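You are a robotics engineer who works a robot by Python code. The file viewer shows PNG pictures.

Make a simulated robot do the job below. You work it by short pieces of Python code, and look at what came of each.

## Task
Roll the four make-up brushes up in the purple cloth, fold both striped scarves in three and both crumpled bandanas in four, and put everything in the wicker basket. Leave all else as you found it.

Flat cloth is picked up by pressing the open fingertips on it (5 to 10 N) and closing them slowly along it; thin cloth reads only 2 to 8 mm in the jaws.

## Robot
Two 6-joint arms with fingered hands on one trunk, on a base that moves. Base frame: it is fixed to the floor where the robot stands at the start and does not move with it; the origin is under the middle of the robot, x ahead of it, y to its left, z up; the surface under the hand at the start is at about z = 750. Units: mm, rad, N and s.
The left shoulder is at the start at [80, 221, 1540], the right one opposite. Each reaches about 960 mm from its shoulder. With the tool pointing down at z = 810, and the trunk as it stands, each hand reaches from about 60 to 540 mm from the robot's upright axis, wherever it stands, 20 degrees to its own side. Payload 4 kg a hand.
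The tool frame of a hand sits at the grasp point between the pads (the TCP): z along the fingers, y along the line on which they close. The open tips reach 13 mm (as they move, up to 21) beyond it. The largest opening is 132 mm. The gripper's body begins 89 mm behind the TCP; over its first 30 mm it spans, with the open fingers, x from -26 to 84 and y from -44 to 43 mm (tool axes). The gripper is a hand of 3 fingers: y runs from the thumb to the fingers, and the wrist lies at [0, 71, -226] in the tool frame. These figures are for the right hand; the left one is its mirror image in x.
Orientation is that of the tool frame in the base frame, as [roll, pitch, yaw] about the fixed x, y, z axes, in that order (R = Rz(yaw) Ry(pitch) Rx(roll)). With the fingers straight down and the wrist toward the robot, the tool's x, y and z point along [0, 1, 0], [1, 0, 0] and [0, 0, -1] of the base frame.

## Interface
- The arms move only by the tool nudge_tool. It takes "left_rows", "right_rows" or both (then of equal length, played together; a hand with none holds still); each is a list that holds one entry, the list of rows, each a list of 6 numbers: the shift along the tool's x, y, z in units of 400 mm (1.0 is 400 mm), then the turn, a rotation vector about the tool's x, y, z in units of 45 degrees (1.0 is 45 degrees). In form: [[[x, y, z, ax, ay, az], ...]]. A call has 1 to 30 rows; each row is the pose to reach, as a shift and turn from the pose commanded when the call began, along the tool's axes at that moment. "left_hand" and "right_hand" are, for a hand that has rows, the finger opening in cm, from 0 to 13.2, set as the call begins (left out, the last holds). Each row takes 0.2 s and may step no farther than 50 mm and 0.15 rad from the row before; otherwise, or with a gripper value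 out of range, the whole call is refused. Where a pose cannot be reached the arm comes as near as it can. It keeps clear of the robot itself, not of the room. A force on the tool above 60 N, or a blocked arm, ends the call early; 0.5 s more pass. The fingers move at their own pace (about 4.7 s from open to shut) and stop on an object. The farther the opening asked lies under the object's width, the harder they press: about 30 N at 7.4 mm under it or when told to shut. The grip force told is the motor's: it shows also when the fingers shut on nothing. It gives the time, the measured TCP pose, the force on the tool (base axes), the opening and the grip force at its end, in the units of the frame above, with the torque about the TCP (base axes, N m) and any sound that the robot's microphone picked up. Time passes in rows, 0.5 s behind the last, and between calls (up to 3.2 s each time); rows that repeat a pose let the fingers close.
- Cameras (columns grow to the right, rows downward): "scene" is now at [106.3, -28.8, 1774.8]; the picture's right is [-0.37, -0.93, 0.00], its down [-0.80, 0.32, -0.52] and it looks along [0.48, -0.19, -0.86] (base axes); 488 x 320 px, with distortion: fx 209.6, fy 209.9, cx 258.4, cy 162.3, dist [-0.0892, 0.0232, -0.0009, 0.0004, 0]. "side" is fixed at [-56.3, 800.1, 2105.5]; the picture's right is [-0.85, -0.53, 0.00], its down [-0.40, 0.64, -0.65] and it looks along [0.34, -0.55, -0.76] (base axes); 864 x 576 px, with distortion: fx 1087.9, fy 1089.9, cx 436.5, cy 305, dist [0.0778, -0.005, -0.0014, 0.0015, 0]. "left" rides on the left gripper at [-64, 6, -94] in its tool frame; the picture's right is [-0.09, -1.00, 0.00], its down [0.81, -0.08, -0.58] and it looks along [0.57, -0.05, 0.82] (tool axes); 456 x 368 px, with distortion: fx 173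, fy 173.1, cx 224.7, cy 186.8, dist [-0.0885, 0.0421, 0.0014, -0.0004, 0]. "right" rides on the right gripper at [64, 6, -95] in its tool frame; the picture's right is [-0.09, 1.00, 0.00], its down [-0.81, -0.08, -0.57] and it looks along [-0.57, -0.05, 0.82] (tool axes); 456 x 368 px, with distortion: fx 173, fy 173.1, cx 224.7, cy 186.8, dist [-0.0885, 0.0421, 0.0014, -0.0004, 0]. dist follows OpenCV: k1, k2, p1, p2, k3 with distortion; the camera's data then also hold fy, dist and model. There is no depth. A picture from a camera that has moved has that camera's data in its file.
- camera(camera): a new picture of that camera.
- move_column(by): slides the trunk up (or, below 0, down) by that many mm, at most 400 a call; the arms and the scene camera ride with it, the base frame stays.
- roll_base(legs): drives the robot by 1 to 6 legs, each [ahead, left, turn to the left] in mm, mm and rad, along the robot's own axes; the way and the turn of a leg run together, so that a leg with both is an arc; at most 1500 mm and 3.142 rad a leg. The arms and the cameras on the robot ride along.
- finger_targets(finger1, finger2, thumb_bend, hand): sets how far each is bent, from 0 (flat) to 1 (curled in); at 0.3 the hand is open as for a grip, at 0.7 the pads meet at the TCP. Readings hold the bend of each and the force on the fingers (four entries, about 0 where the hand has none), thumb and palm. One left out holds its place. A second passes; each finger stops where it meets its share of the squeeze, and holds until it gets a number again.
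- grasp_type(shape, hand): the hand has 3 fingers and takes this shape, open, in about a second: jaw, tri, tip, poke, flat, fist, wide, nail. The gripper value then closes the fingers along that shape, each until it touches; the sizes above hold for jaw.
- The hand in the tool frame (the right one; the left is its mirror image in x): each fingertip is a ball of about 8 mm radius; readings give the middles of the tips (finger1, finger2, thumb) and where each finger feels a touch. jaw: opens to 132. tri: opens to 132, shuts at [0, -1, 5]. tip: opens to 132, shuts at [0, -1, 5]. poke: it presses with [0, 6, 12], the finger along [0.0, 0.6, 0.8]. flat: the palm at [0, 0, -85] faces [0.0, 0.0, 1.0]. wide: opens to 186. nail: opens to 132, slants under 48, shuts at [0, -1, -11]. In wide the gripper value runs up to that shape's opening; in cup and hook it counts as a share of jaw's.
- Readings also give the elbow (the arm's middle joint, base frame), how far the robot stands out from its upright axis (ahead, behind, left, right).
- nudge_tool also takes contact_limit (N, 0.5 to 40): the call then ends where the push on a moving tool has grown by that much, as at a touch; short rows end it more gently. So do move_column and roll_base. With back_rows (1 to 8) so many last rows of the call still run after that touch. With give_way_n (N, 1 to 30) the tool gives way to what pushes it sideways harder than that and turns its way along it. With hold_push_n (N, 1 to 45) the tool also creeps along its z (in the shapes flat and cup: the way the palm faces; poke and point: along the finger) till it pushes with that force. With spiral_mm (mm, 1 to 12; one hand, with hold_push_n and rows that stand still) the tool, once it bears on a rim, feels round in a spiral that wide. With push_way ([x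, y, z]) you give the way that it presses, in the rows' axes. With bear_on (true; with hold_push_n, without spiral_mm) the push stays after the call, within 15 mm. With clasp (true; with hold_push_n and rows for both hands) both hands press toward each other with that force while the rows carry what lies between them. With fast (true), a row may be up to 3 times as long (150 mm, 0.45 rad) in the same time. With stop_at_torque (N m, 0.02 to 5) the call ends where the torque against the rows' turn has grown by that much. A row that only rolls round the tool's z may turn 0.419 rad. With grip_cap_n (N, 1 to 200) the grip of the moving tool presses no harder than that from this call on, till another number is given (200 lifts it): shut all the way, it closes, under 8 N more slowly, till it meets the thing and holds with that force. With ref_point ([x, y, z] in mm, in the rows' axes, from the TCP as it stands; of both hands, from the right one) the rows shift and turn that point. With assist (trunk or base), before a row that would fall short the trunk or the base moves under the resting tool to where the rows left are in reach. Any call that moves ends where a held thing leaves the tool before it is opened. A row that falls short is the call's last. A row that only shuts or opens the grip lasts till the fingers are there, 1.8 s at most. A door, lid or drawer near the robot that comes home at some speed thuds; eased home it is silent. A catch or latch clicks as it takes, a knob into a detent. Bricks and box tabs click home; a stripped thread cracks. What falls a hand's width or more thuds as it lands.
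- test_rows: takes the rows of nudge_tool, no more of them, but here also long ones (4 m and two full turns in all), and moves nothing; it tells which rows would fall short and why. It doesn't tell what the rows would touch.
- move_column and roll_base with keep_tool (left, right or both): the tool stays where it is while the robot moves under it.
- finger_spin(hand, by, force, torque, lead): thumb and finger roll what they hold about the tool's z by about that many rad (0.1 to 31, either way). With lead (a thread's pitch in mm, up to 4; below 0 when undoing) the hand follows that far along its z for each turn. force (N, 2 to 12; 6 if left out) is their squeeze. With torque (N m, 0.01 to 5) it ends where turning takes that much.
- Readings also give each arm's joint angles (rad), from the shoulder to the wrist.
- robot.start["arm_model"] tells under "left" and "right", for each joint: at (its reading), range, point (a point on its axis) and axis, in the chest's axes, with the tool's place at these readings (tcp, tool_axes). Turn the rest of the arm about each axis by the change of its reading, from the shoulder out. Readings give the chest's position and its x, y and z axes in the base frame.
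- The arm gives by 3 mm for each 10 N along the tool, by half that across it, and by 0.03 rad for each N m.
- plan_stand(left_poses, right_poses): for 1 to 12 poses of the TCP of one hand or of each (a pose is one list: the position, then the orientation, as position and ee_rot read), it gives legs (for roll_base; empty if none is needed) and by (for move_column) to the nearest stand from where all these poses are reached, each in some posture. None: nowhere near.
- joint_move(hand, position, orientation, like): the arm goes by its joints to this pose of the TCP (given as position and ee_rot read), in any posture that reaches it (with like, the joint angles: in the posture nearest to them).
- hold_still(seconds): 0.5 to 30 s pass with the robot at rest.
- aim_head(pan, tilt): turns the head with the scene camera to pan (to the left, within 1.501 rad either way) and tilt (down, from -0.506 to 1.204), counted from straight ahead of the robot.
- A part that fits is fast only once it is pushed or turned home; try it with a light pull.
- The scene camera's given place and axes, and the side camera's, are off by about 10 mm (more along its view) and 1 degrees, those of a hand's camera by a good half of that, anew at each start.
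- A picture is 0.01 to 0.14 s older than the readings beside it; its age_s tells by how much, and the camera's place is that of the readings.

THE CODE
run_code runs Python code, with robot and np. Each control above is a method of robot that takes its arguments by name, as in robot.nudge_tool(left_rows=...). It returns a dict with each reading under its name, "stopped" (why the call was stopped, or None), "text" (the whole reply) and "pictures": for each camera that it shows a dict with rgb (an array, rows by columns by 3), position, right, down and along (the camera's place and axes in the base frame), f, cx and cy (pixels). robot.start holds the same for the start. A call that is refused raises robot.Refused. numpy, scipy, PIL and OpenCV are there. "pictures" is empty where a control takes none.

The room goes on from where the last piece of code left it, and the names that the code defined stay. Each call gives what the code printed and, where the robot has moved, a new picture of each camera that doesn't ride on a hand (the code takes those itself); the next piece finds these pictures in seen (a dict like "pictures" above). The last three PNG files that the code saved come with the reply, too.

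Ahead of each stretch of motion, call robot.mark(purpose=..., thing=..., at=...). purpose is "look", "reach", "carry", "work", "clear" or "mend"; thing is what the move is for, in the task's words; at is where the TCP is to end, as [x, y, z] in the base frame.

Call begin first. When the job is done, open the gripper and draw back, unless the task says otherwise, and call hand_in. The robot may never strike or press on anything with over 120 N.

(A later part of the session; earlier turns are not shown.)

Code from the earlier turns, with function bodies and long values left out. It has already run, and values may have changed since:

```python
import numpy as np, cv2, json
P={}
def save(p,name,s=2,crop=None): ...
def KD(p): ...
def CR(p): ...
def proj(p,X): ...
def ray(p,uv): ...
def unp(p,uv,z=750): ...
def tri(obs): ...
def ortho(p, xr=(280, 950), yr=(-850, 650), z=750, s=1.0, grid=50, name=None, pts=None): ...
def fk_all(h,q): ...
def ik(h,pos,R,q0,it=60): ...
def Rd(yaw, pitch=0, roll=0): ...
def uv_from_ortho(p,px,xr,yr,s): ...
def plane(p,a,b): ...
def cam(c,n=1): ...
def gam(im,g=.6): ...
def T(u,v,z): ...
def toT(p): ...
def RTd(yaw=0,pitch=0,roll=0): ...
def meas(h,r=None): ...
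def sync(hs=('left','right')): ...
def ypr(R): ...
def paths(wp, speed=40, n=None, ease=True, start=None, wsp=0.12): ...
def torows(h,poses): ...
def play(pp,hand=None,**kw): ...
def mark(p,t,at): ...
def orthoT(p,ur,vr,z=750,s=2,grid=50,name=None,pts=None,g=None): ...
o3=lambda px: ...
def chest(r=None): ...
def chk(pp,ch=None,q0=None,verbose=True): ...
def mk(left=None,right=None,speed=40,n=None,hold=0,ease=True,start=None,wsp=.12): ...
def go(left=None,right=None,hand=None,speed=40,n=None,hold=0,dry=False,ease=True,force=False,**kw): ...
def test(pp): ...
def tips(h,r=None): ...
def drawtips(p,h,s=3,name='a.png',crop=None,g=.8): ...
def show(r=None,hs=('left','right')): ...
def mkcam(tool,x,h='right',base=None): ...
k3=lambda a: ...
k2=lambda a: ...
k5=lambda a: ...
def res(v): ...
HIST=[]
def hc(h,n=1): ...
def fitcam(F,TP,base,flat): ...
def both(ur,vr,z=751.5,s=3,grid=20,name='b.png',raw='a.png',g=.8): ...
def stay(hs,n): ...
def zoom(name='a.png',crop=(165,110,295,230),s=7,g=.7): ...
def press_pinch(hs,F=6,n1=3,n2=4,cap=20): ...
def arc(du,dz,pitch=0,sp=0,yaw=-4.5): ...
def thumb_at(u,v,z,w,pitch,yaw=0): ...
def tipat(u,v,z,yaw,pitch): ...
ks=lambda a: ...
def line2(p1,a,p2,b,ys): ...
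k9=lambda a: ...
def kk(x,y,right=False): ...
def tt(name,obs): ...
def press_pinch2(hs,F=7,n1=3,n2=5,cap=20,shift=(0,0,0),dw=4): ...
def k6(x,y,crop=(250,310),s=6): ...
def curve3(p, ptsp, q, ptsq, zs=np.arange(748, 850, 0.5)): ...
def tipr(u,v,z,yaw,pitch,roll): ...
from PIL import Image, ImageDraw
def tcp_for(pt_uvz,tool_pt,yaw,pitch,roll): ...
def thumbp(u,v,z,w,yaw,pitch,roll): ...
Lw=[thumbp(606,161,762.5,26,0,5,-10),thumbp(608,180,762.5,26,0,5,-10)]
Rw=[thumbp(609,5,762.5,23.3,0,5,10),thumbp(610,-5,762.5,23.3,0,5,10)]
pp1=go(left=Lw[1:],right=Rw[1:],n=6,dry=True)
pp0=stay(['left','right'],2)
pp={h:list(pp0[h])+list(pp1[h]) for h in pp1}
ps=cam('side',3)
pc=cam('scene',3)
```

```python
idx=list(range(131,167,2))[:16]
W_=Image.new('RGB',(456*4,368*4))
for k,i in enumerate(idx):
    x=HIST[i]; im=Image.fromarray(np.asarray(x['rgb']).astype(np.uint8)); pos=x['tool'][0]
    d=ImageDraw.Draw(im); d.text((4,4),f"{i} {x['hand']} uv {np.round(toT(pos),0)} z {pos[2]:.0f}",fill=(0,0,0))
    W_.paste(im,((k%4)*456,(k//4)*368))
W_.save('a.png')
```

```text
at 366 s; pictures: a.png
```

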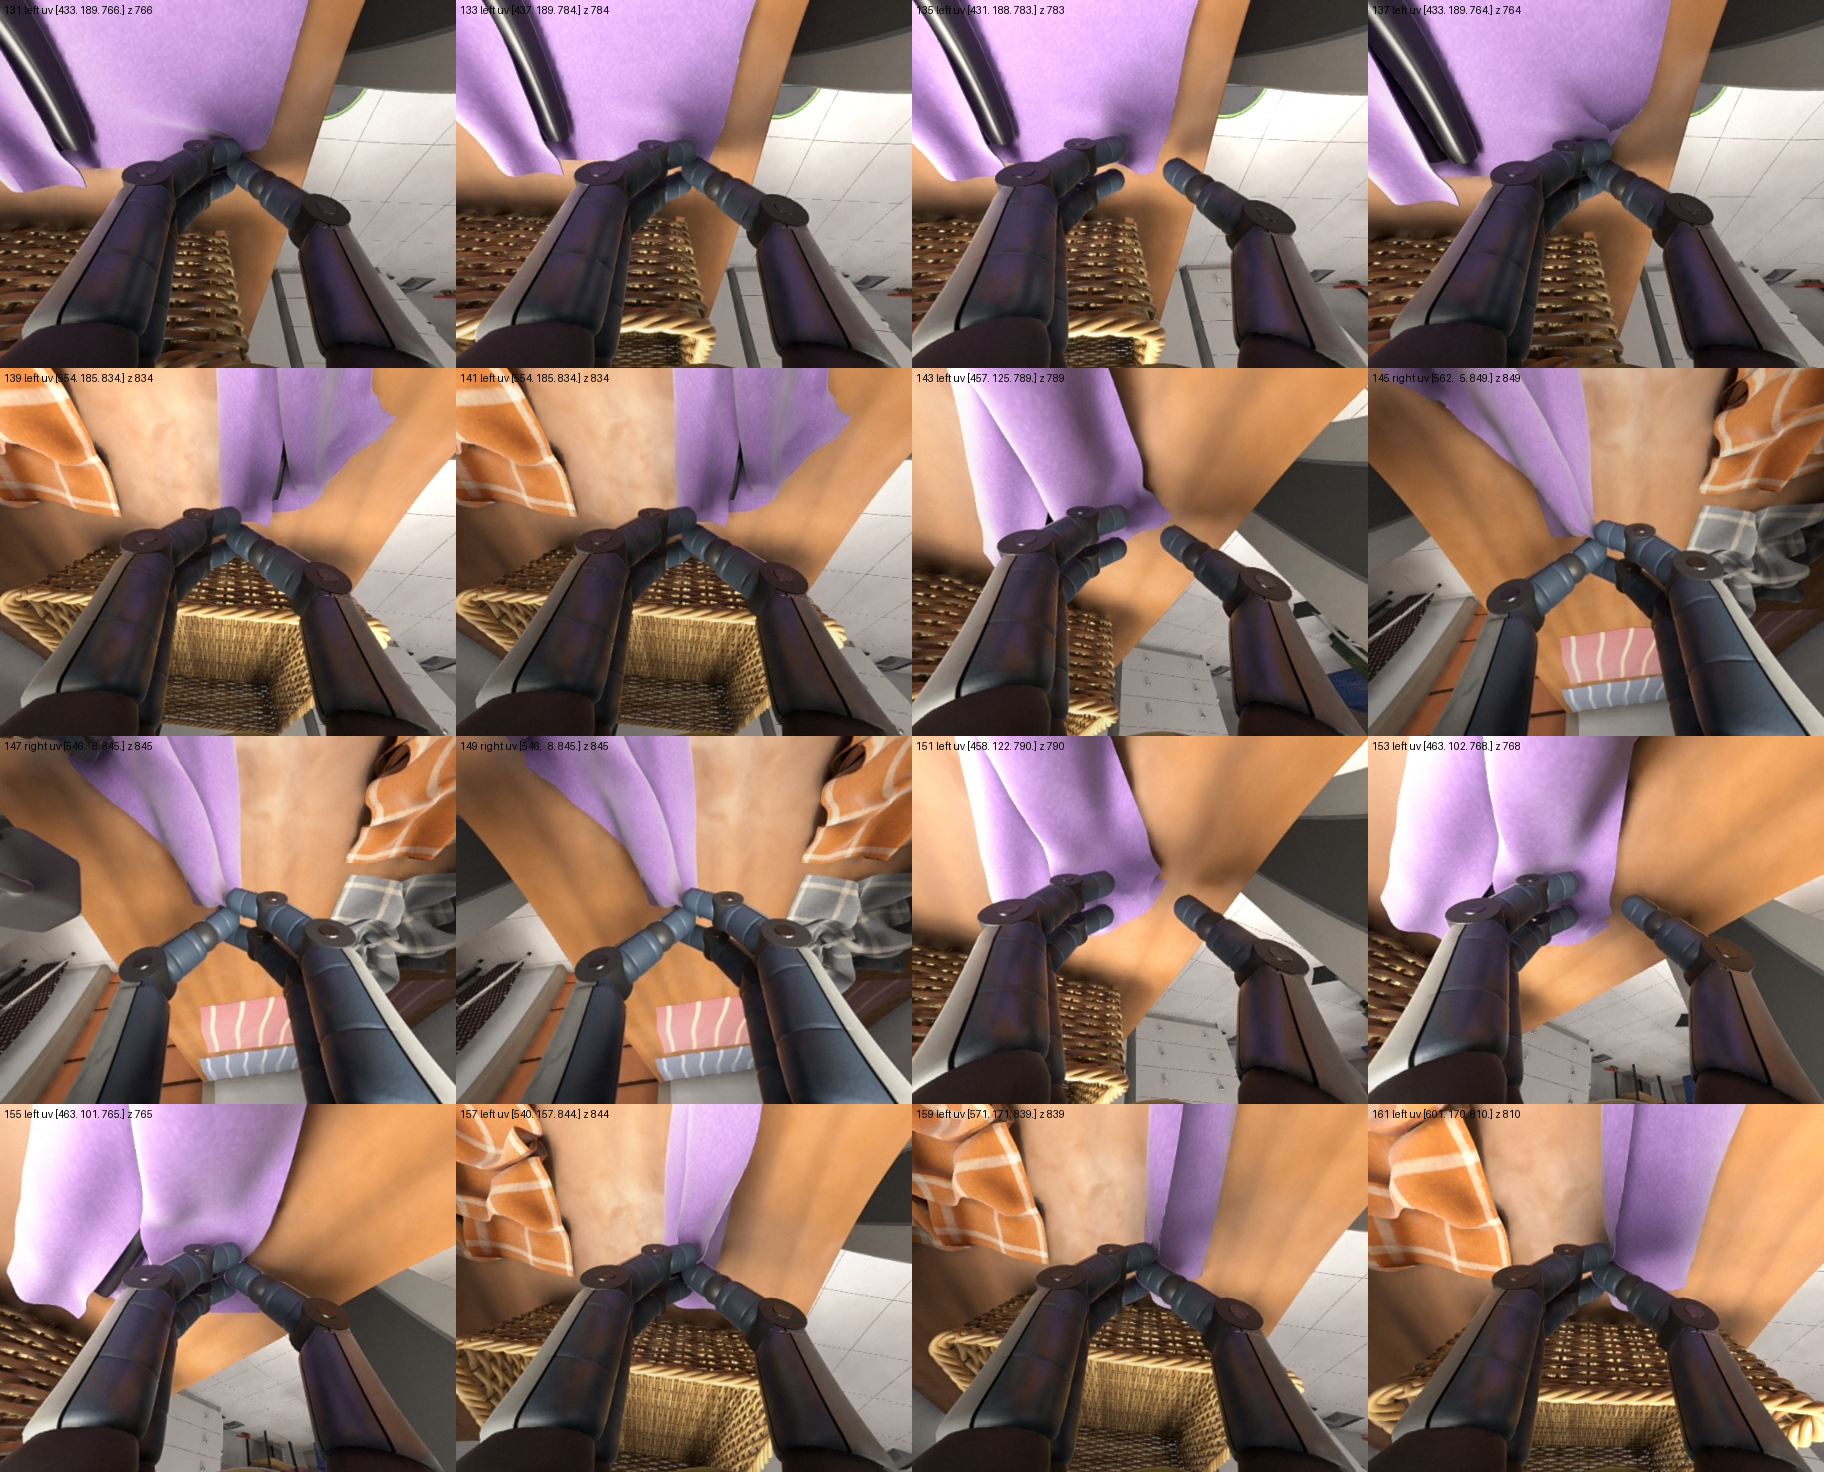

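```python
idx=[4,8,14,20,28,36,44,60,76,92,104,112,116,120,124,128]
W_=Image.new('RGB',(456*4,368*4))
for k,i in enumerate(idx):
    x=HIST[i]; im=Image.fromarray(np.asarray(x['rgb']).astype(np.uint8)); pos=x['tool'][0]
    d=ImageDraw.Draw(im); d.text((4,4),f"{i} {x['hand']} uv {np.round(toT(pos),0)} z {pos[2]:.0f}",fill=(0,0,0))
    W_.paste(im,((k%4)*456,(k//4)*368))
W_.save('a.png')
```

```text
at 366 s; pictures: a.png
```

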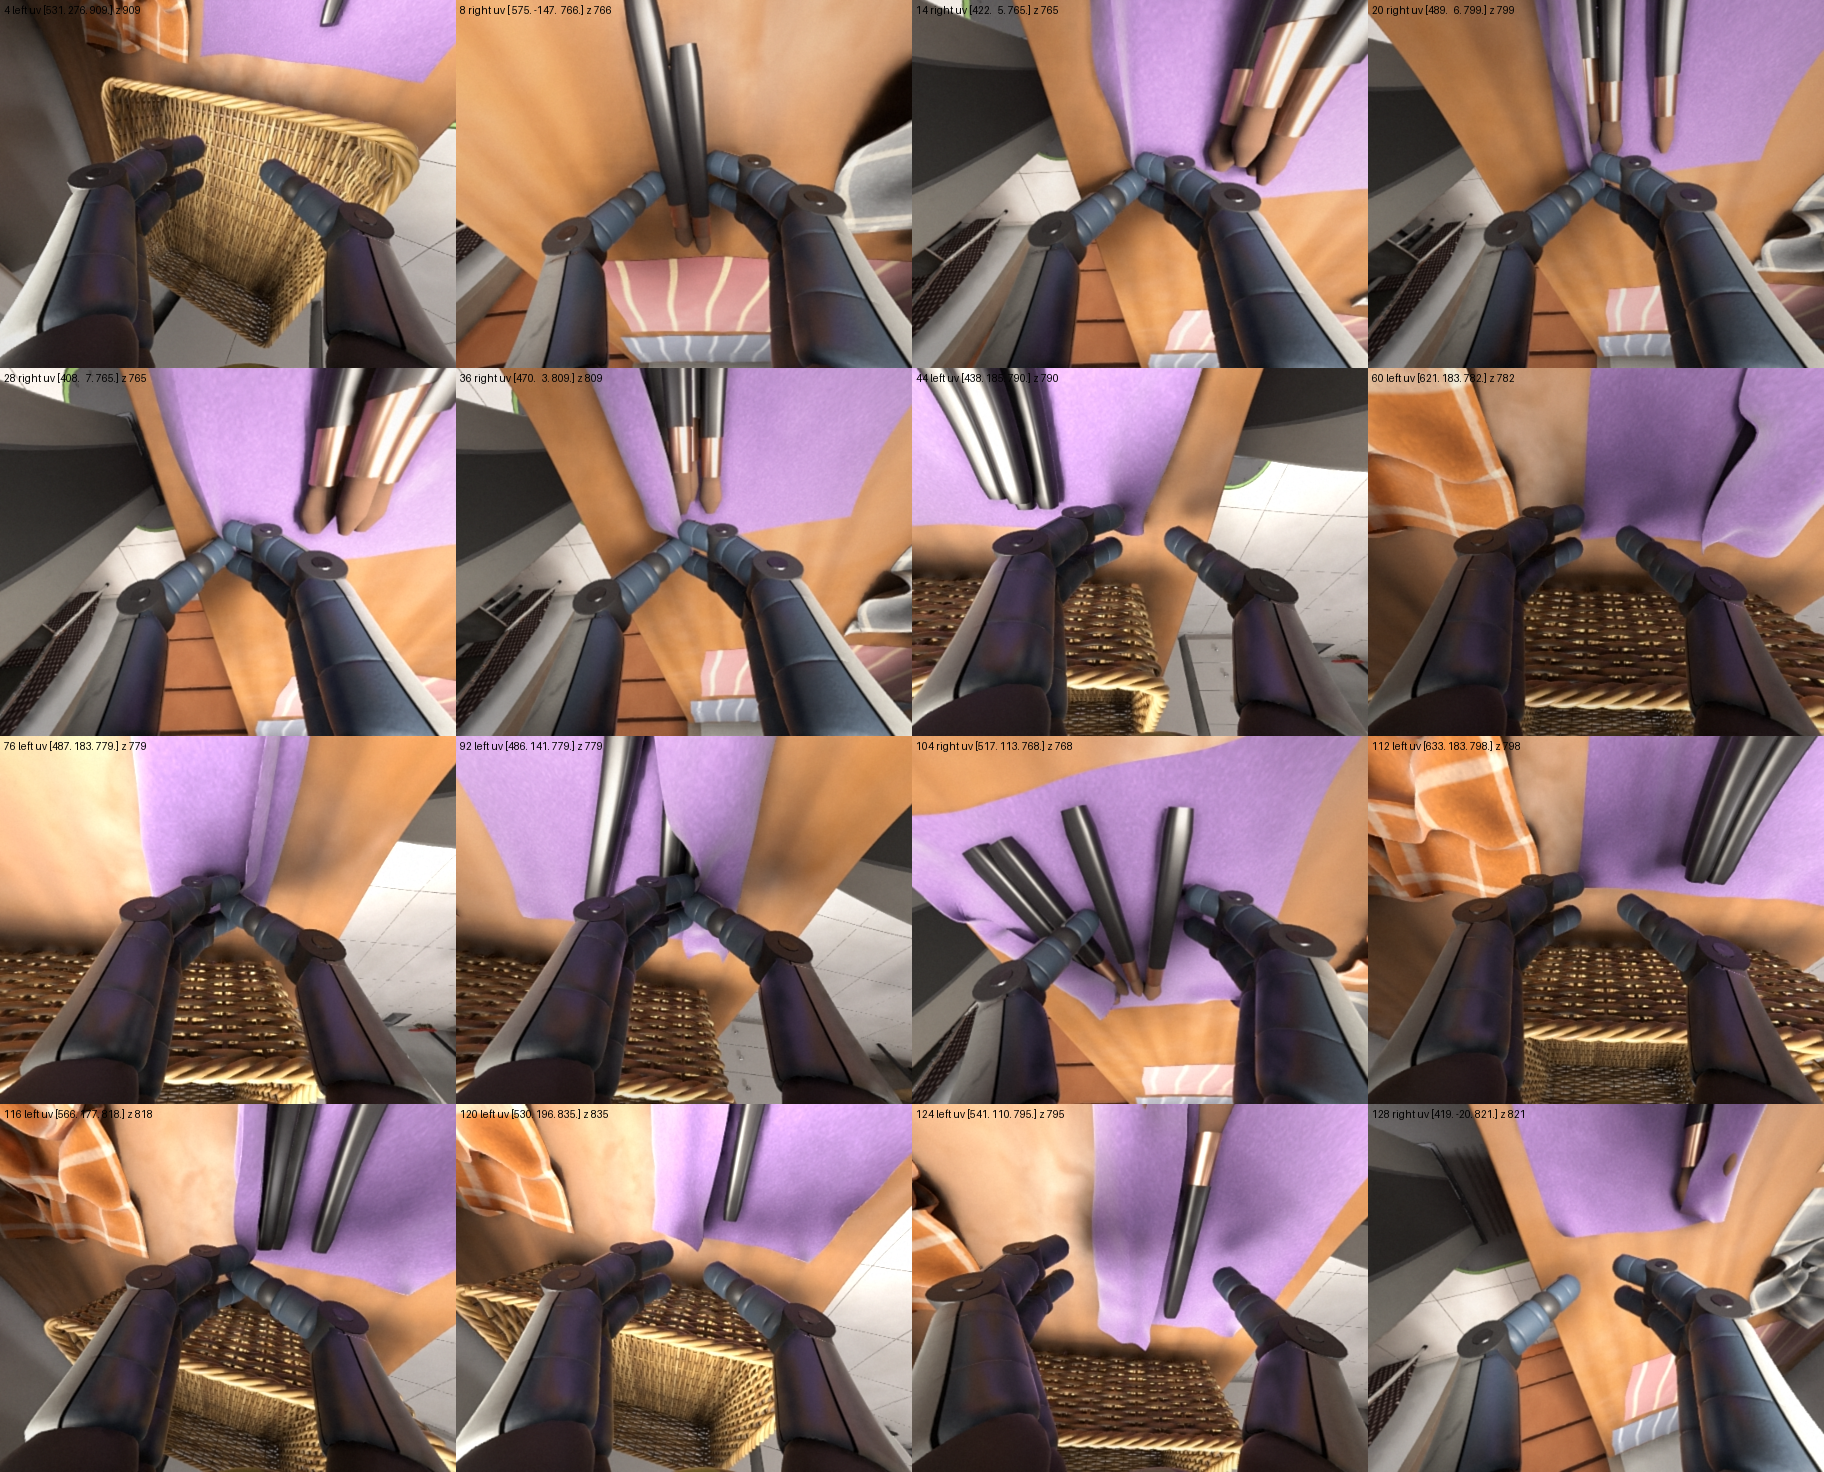

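```python
mark('reach','purple cloth roll',(557,100,792))
sync(['left','right'])
Lw=[(629,179,785,0,5,-9),(606,150,812,1,3,-4),(566,108,812,3,0,0),(557,100,797,3,0,0)]
Rw=[(628,-8,785,0,5,9),(615,-45,815,0,6,5),(575,-110,835,0,8,0),(540,-160,850,0,12,0)]
r=go(left=Lw,right=Rw,hand={'left':78},n=9); show()
pl=hc('left'); save(pl,'a.png',3)
orthoT(pl,(490,660),(20,220),z=760,s=5,grid=20,name='b.png')
```

```text
t 367.8 stop  base [220.  37.] 0.2 chest z 1540.0
  left uvz [556.7 100.7 794.9] ypr [2.9 0.3 0. ] F [-0.   0.1 -0.6] w 78.1 g 0.0 ff [0.0, 0.1, 0.0, 0.1, 0.1, 0.0] q [-0.45  0.03  1.22  0.32 -1.86  0.49]
  right uvz [ 540.3 -160.6  848.8] ypr [ 0.3 12.3 -0. ] F [ 0.3  0.1 -0.1] w 22.5 g 0.0 ff [0.0, 0.0, 0.1, 0.0, 0.0, 0.1] q [-0.08 -0.3   1.73  0.04 -1.91  0.09]
at 368 s; pictures: scene, side, a.png, b.png
```

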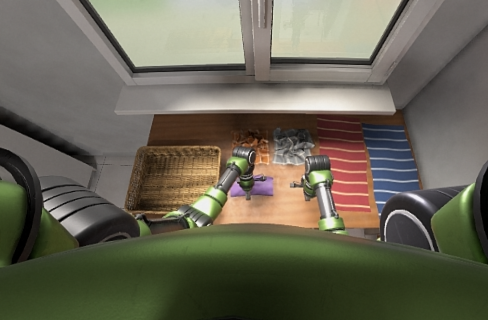

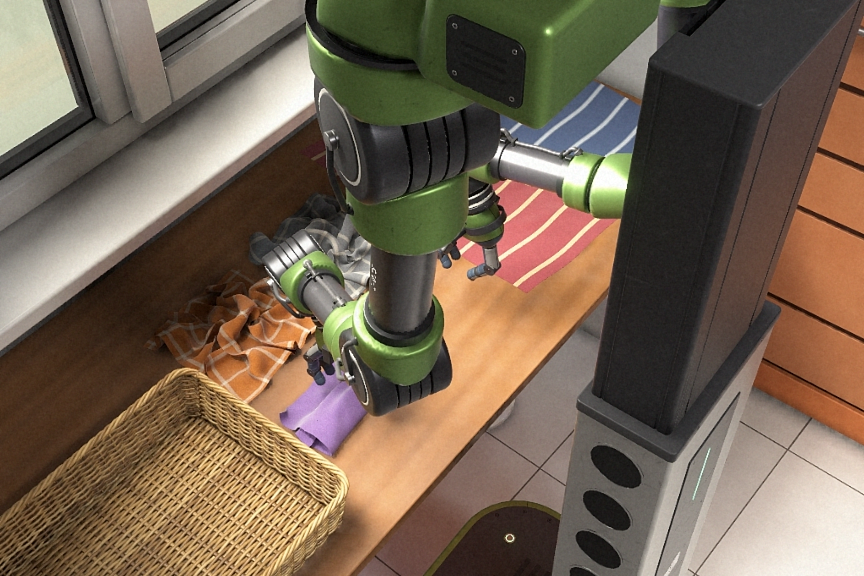

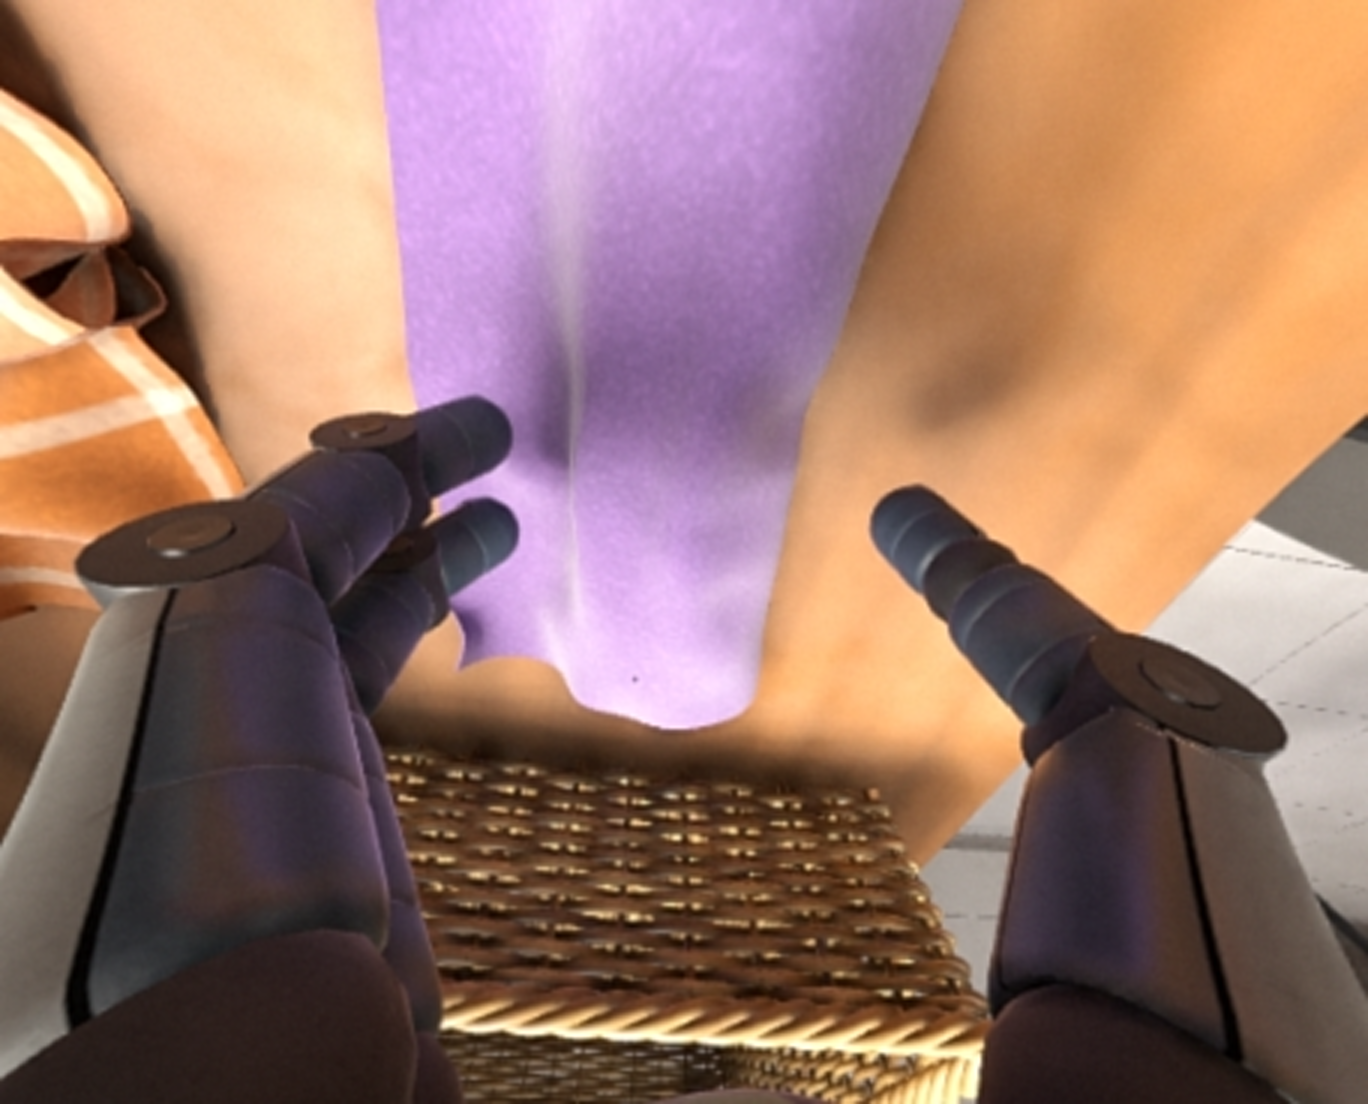

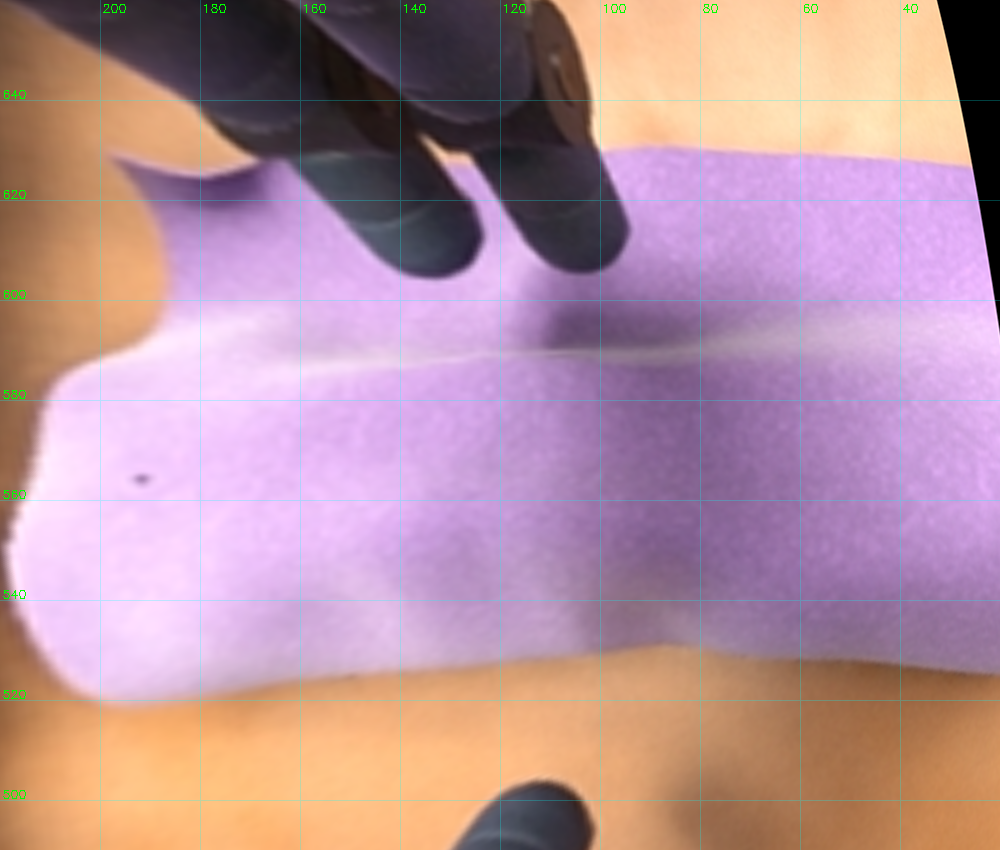

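```python
mark('reach','purple cloth roll',(559,100,766))
r=go(left=[(559,100,780,3,0,0),(559,100,766.5,3,0,0)],hand={'left':63},n=4); show(hs=['left'])
mark('work','purple cloth roll: squeeze it tight',(559,100,765))
r=play(stay(['left'],10),hand={'left':0},hold_push_n=4,grip_cap_n=25); show(hs=['left']); print(r['left_fingertips'],r['left_bend'])
print(r['text'][:0], r.get('stopped'))
pl=hc('left'); save(pl,'a.png',3)
ps=cam('side',2); save(ps,'b.png',10,(270,370,430,480))
```

```text
t 369.2 stop  base [220.  37.] 0.2 chest z 1540.0
  left uvz [558.5 100.6 765.1] ypr [2.9 0.2 0. ] F [-0.7 -0.2  0.3] w 62.2 g 0.1 ff [0.0, 0.1, 0.0, 0.1, 0.1, 0.1] q [-0.44  0.08  1.05  0.31 -1.76  0.45]
t 373.0 stop  base [220.  37.] 0.2 chest z 1539.9
  left uvz [559.1 100.6 764.7] ypr [2.9 0.4 0. ] F [-0.2  1.3  3.1] w 40.9 g 25.4 ff [11.7, 11.1, 0.1, 0.0, 19.6, 0.1] q [-0.44  0.08  1.05  0.31 -1.76  0.45]
  extra {'left_mean force': [-0.18, 1.04, 3.78], 'left_touch': [[-10.9, 24.0, 4.4], [11.3, 23.8, 4.7], [0.1, -21.1, 4.1]], 'right_mean force': [0.46, 0.09, 0.27]}
[[-12.1, 29.6, 4.7], [12.2, 28.2, 4.2], [-0.5, -26.3, 3.1]] [0.57, 0.57, 0.58]
 None
at 373 s; pictures: scene, side, a.png, b.png
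```

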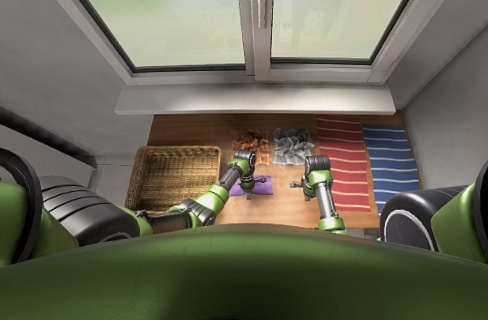

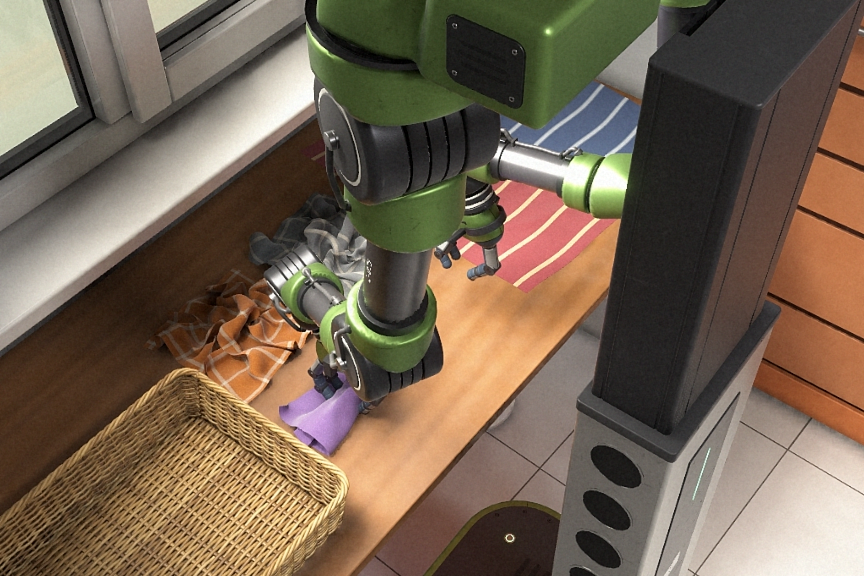

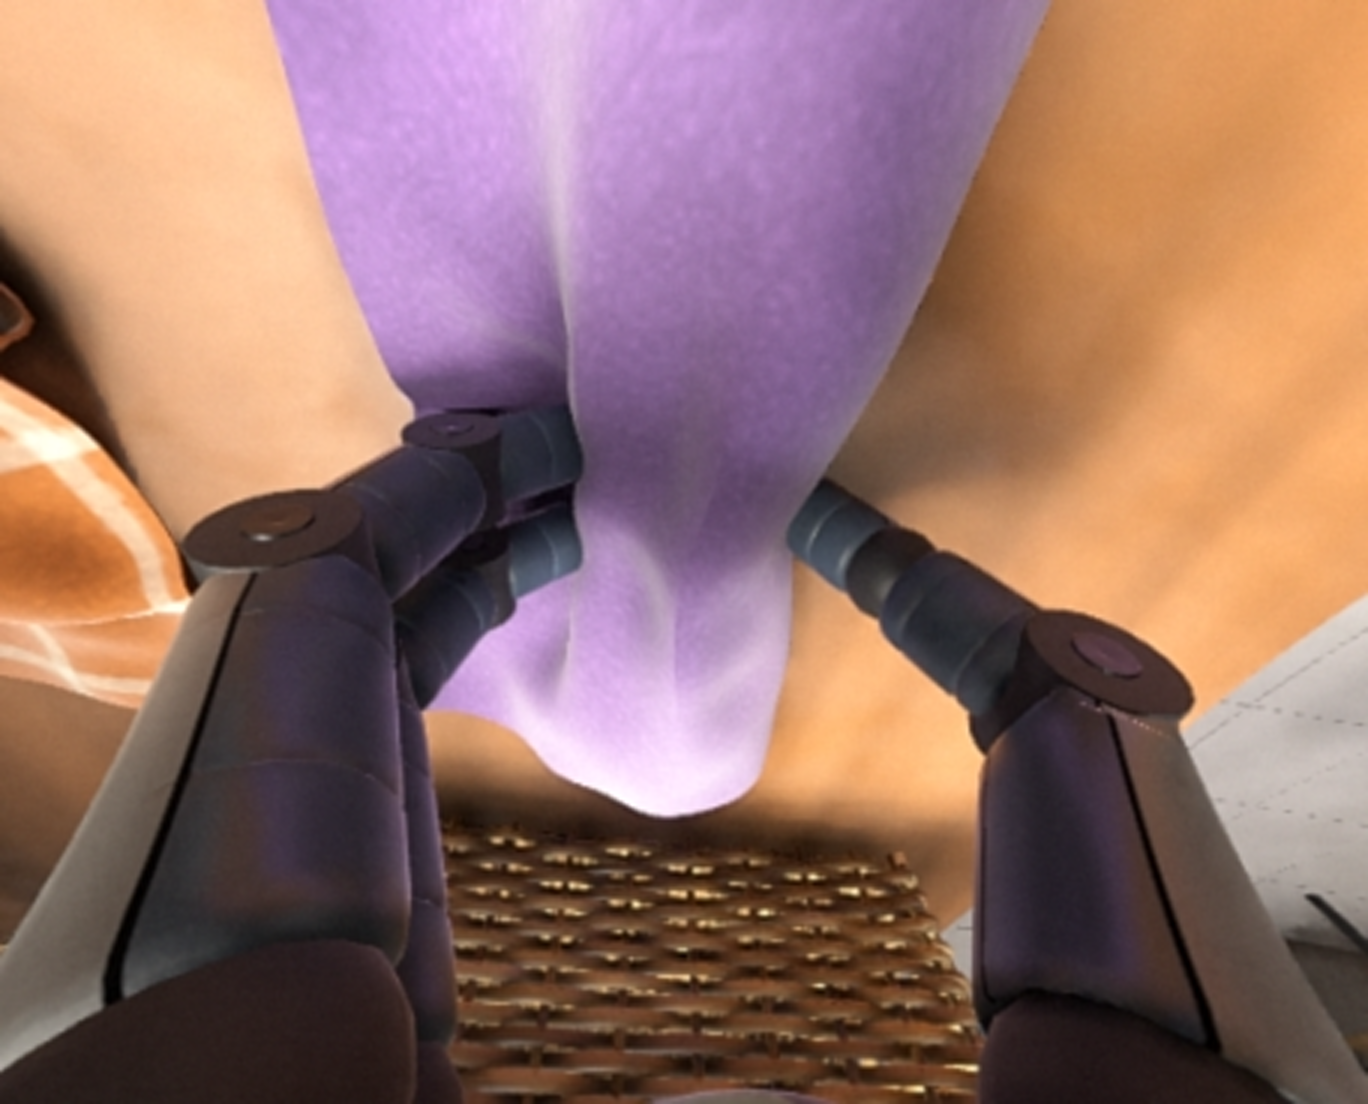

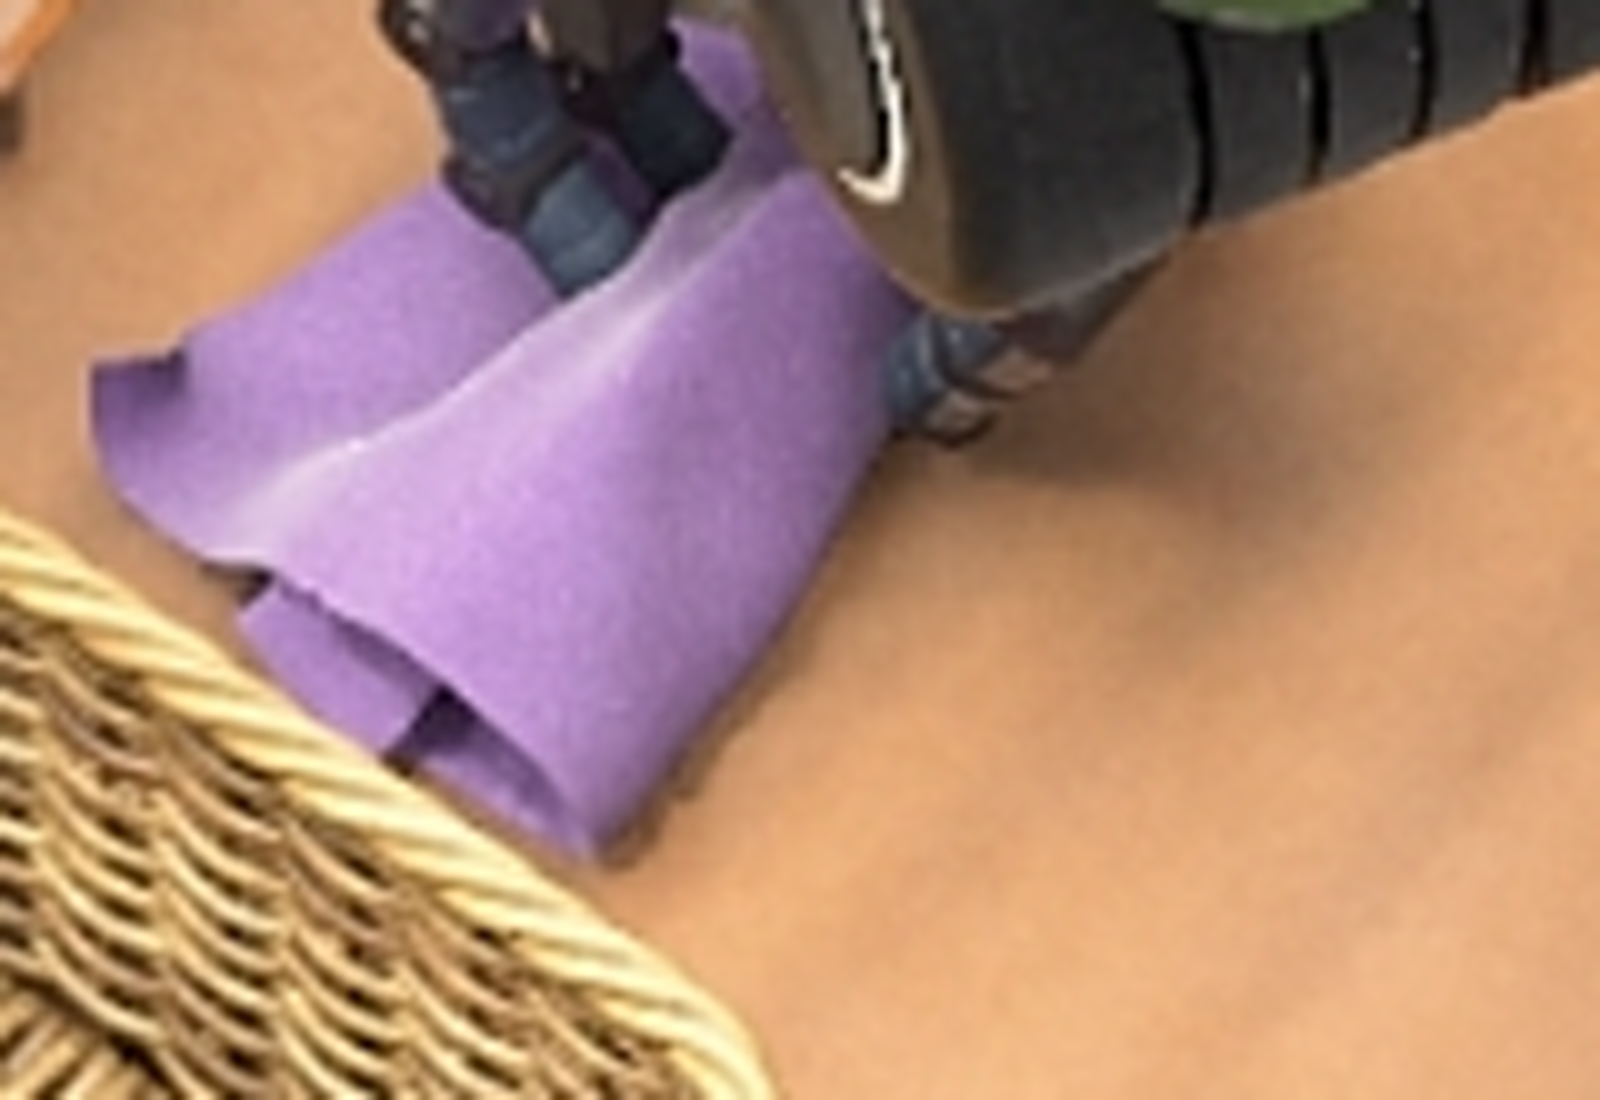

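```python
mark('carry','purple cloth roll',(559,100,779))
sync(['left'])
r=go(left=[(559,100.5,779,3,0,0)],n=3,hold=2); show(hs=['left']); print(r['left_fingertips'],r['left_torque'])
pl=hc('left'); save(pl,'a.png',3)
ps=cam('side',2); save(ps,'b.png',10,(270,370,430,480))
```

```text
t 374.1 stop  base [220.  37.] 0.2 chest z 1539.9
  left uvz [558.5 100.8 778.4] ypr [ 2.9 -0.3  0.1] F [-0.1 -0.2 -1.4] w 40.7 g 25.4 ff [11.0, 11.0, 0.1, 0.0, 22.3, 0.0] q [-0.44  0.07  1.12  0.32 -1.81  0.46]
  extra {'left_mean force': [-0.28, -0.1, -1.07], 'left_touch': [[-11.3, 24.0, 5.9], [11.3, 23.7, 5.9], [0.6, -21.4, 3.2]], 'right_mean force': [0.46, 0.07, 0.21]}
[[-12.1, 29.6, 4.7], [12.2, 28.2, 4.2], [0.4, -25.7, 3.9]] [0.03, 0.01, -0.01]
at 374 s; pictures: scene, side, a.png, b.png
```

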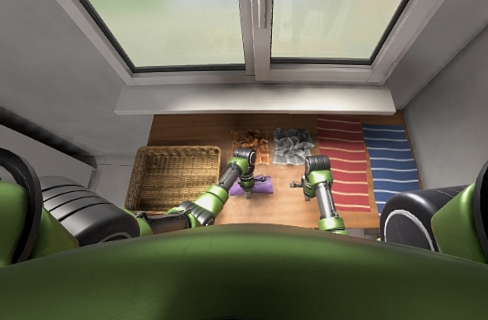

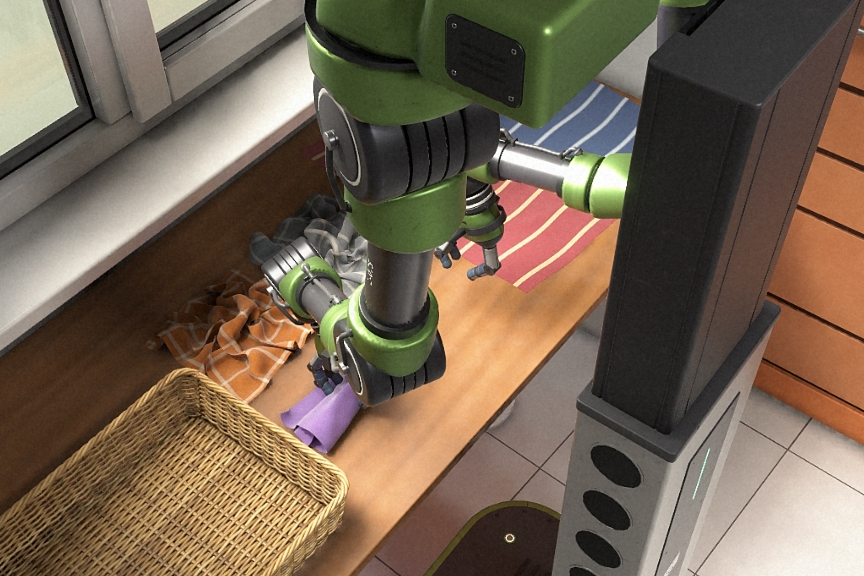

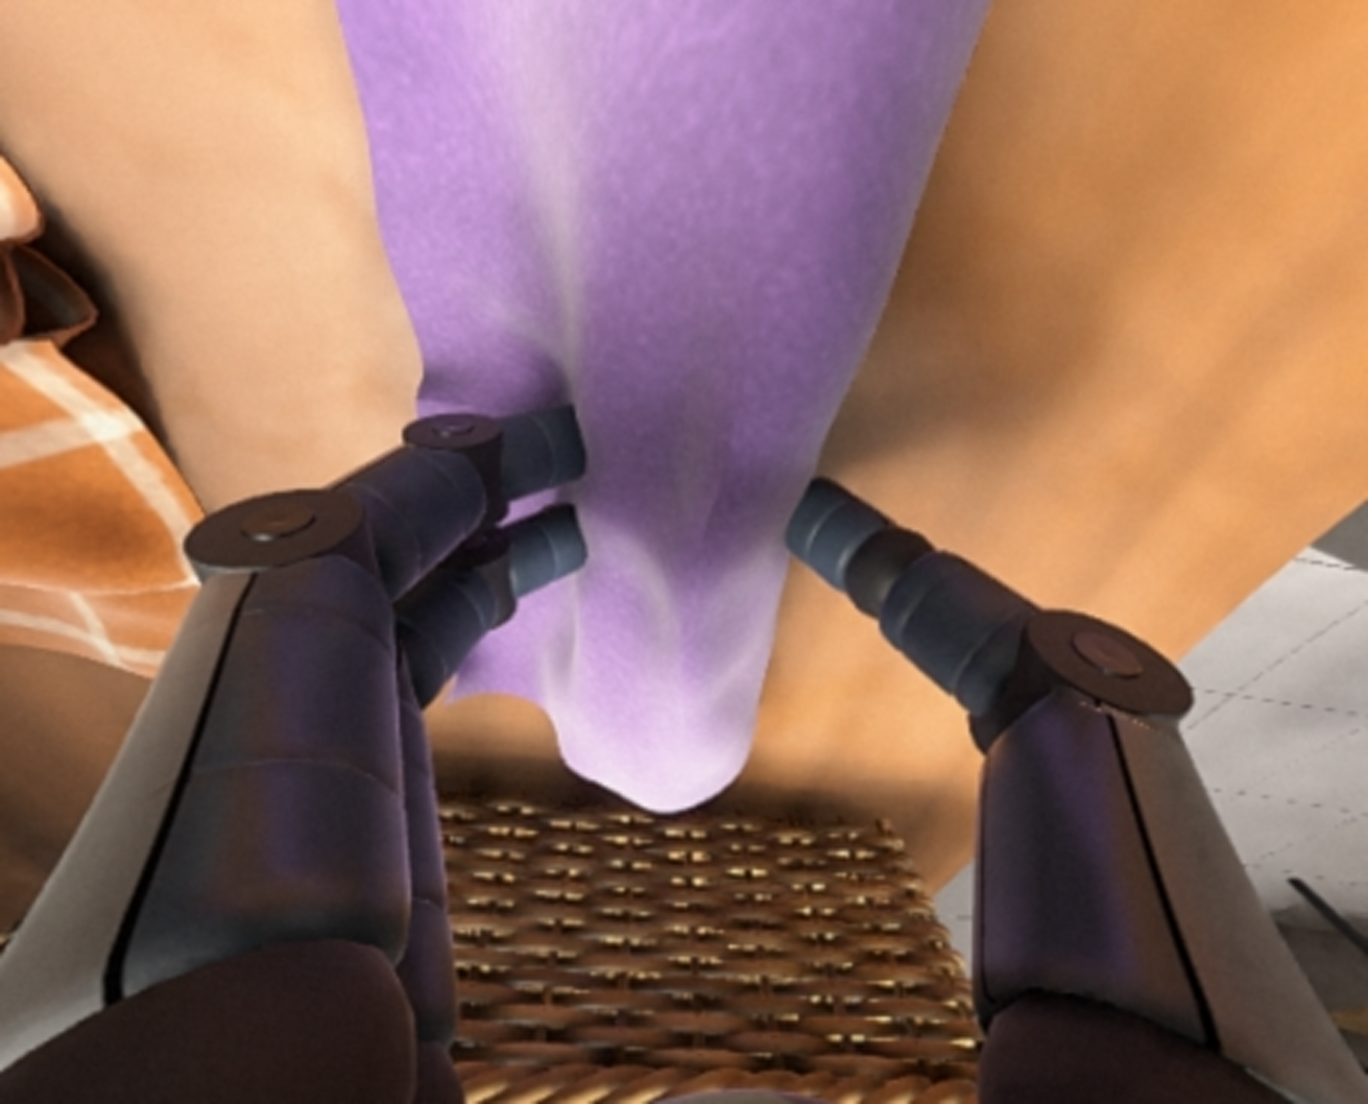

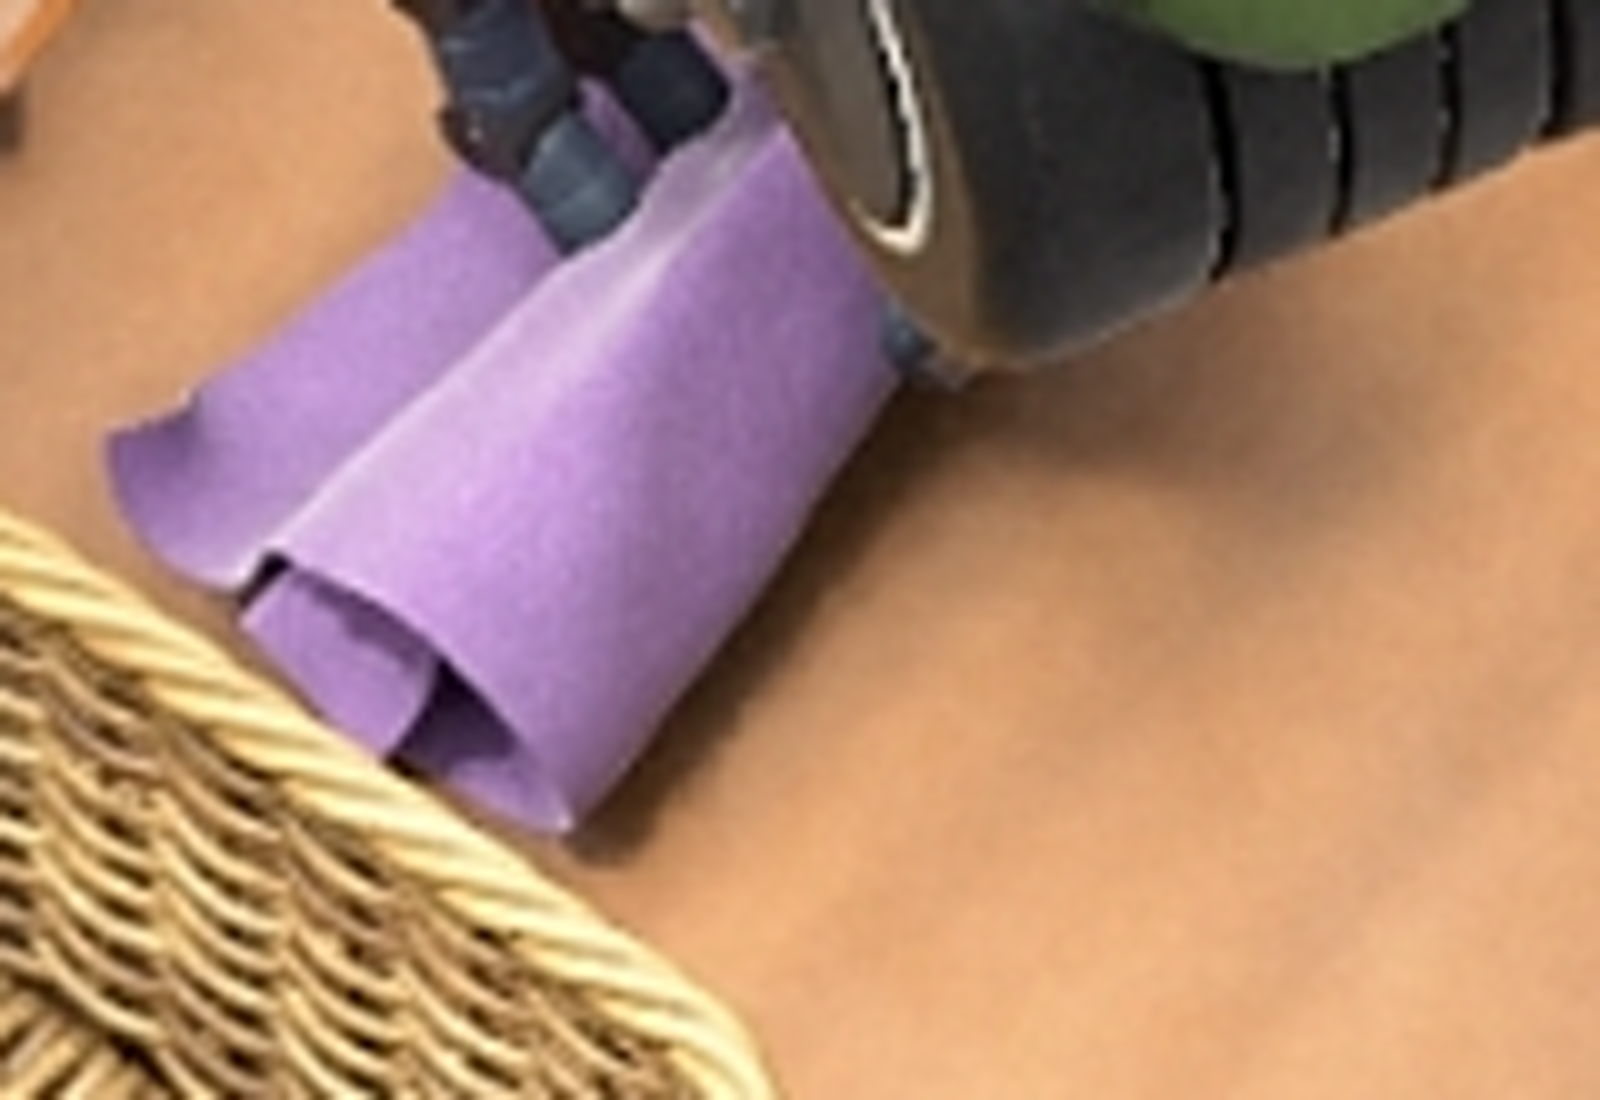

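```python
Lw=[(553,100,802,10,0,0),(532,100,818,42,0,0),(508,98,820,75,0,0),(498,100,818,90,0,0)]
pp=go(left=Lw,n=15,dry=True); test(pp)
Lw2=Lw+[(498,130,795,90,0,0),(498,168,767,90,0,0)]
pp2=go(left=Lw2,n=24,dry=True); test(pp2)
```

```text
chk left 15 rows; bad [] margin(rad,joint,row) (0.16, 5.0, 1.0) maxdq 0.1
test 15 rows: ['every row is in reach']
 chk left 24 rows; bad [] margin(rad,joint,row) (0.15, 5.0, 1.0) maxdq 0.12
test 24 rows: ['every row is in reach']
at 374 s; pictures: scene, side
```

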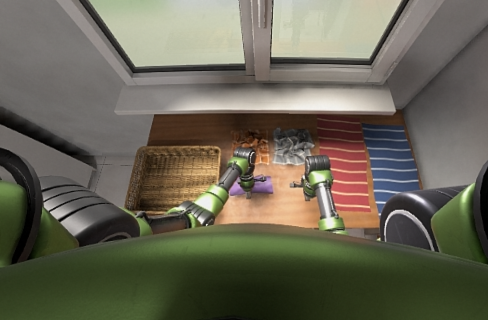

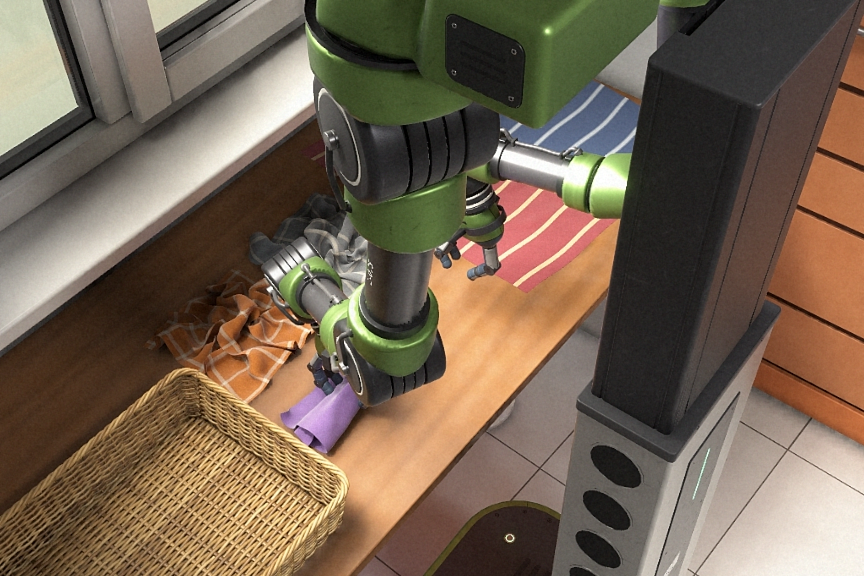

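```python
mark('carry','purple cloth roll',(498,168,766))
Lw=[(553,99,802,10,0,0),(532,92,818,42,0,0),(508,82,821,75,0,0),(498,76,820,90,0,0)]
r=go(left=Lw,n=14); show(hs=['left']); print(r['left_fingertips'],r['left_torque'])
pl=hc('left'); save(pl,'a.png',3)
ps=cam('side',2); save(ps,'b.png',7,(260,340,480,490))
pc=cam('scene',2); save(pc,'c.png',12,(205,150,295,225))
```

```text
t 377.8 stop  base [220.  37.] 0.2 chest z 1539.9
  left uvz [497.9  76.2 819.5] ypr [90.1 -0.2 -0.2] F [-0.1 -0.  -0.9] w 40.7 g 24.8 ff [11.0, 11.1, 0.0, 0.1, 22.2, 0.1] q [-0.52 -0.34  1.64  0.71 -1.04  1.79]
  extra {'left_touch': [[-11.7, 23.7, 6.4], [12.1, 24.1, 5.7], [0.1, -21.3, 3.5]]}
[[-12.1, 29.6, 4.7], [12.2, 28.2, 4.2], [0.4, -25.7, 3.9]] [0.02, -0.02, 0.0]
at 379 s; pictures: scene, side, a.png, b.png, c.png
```

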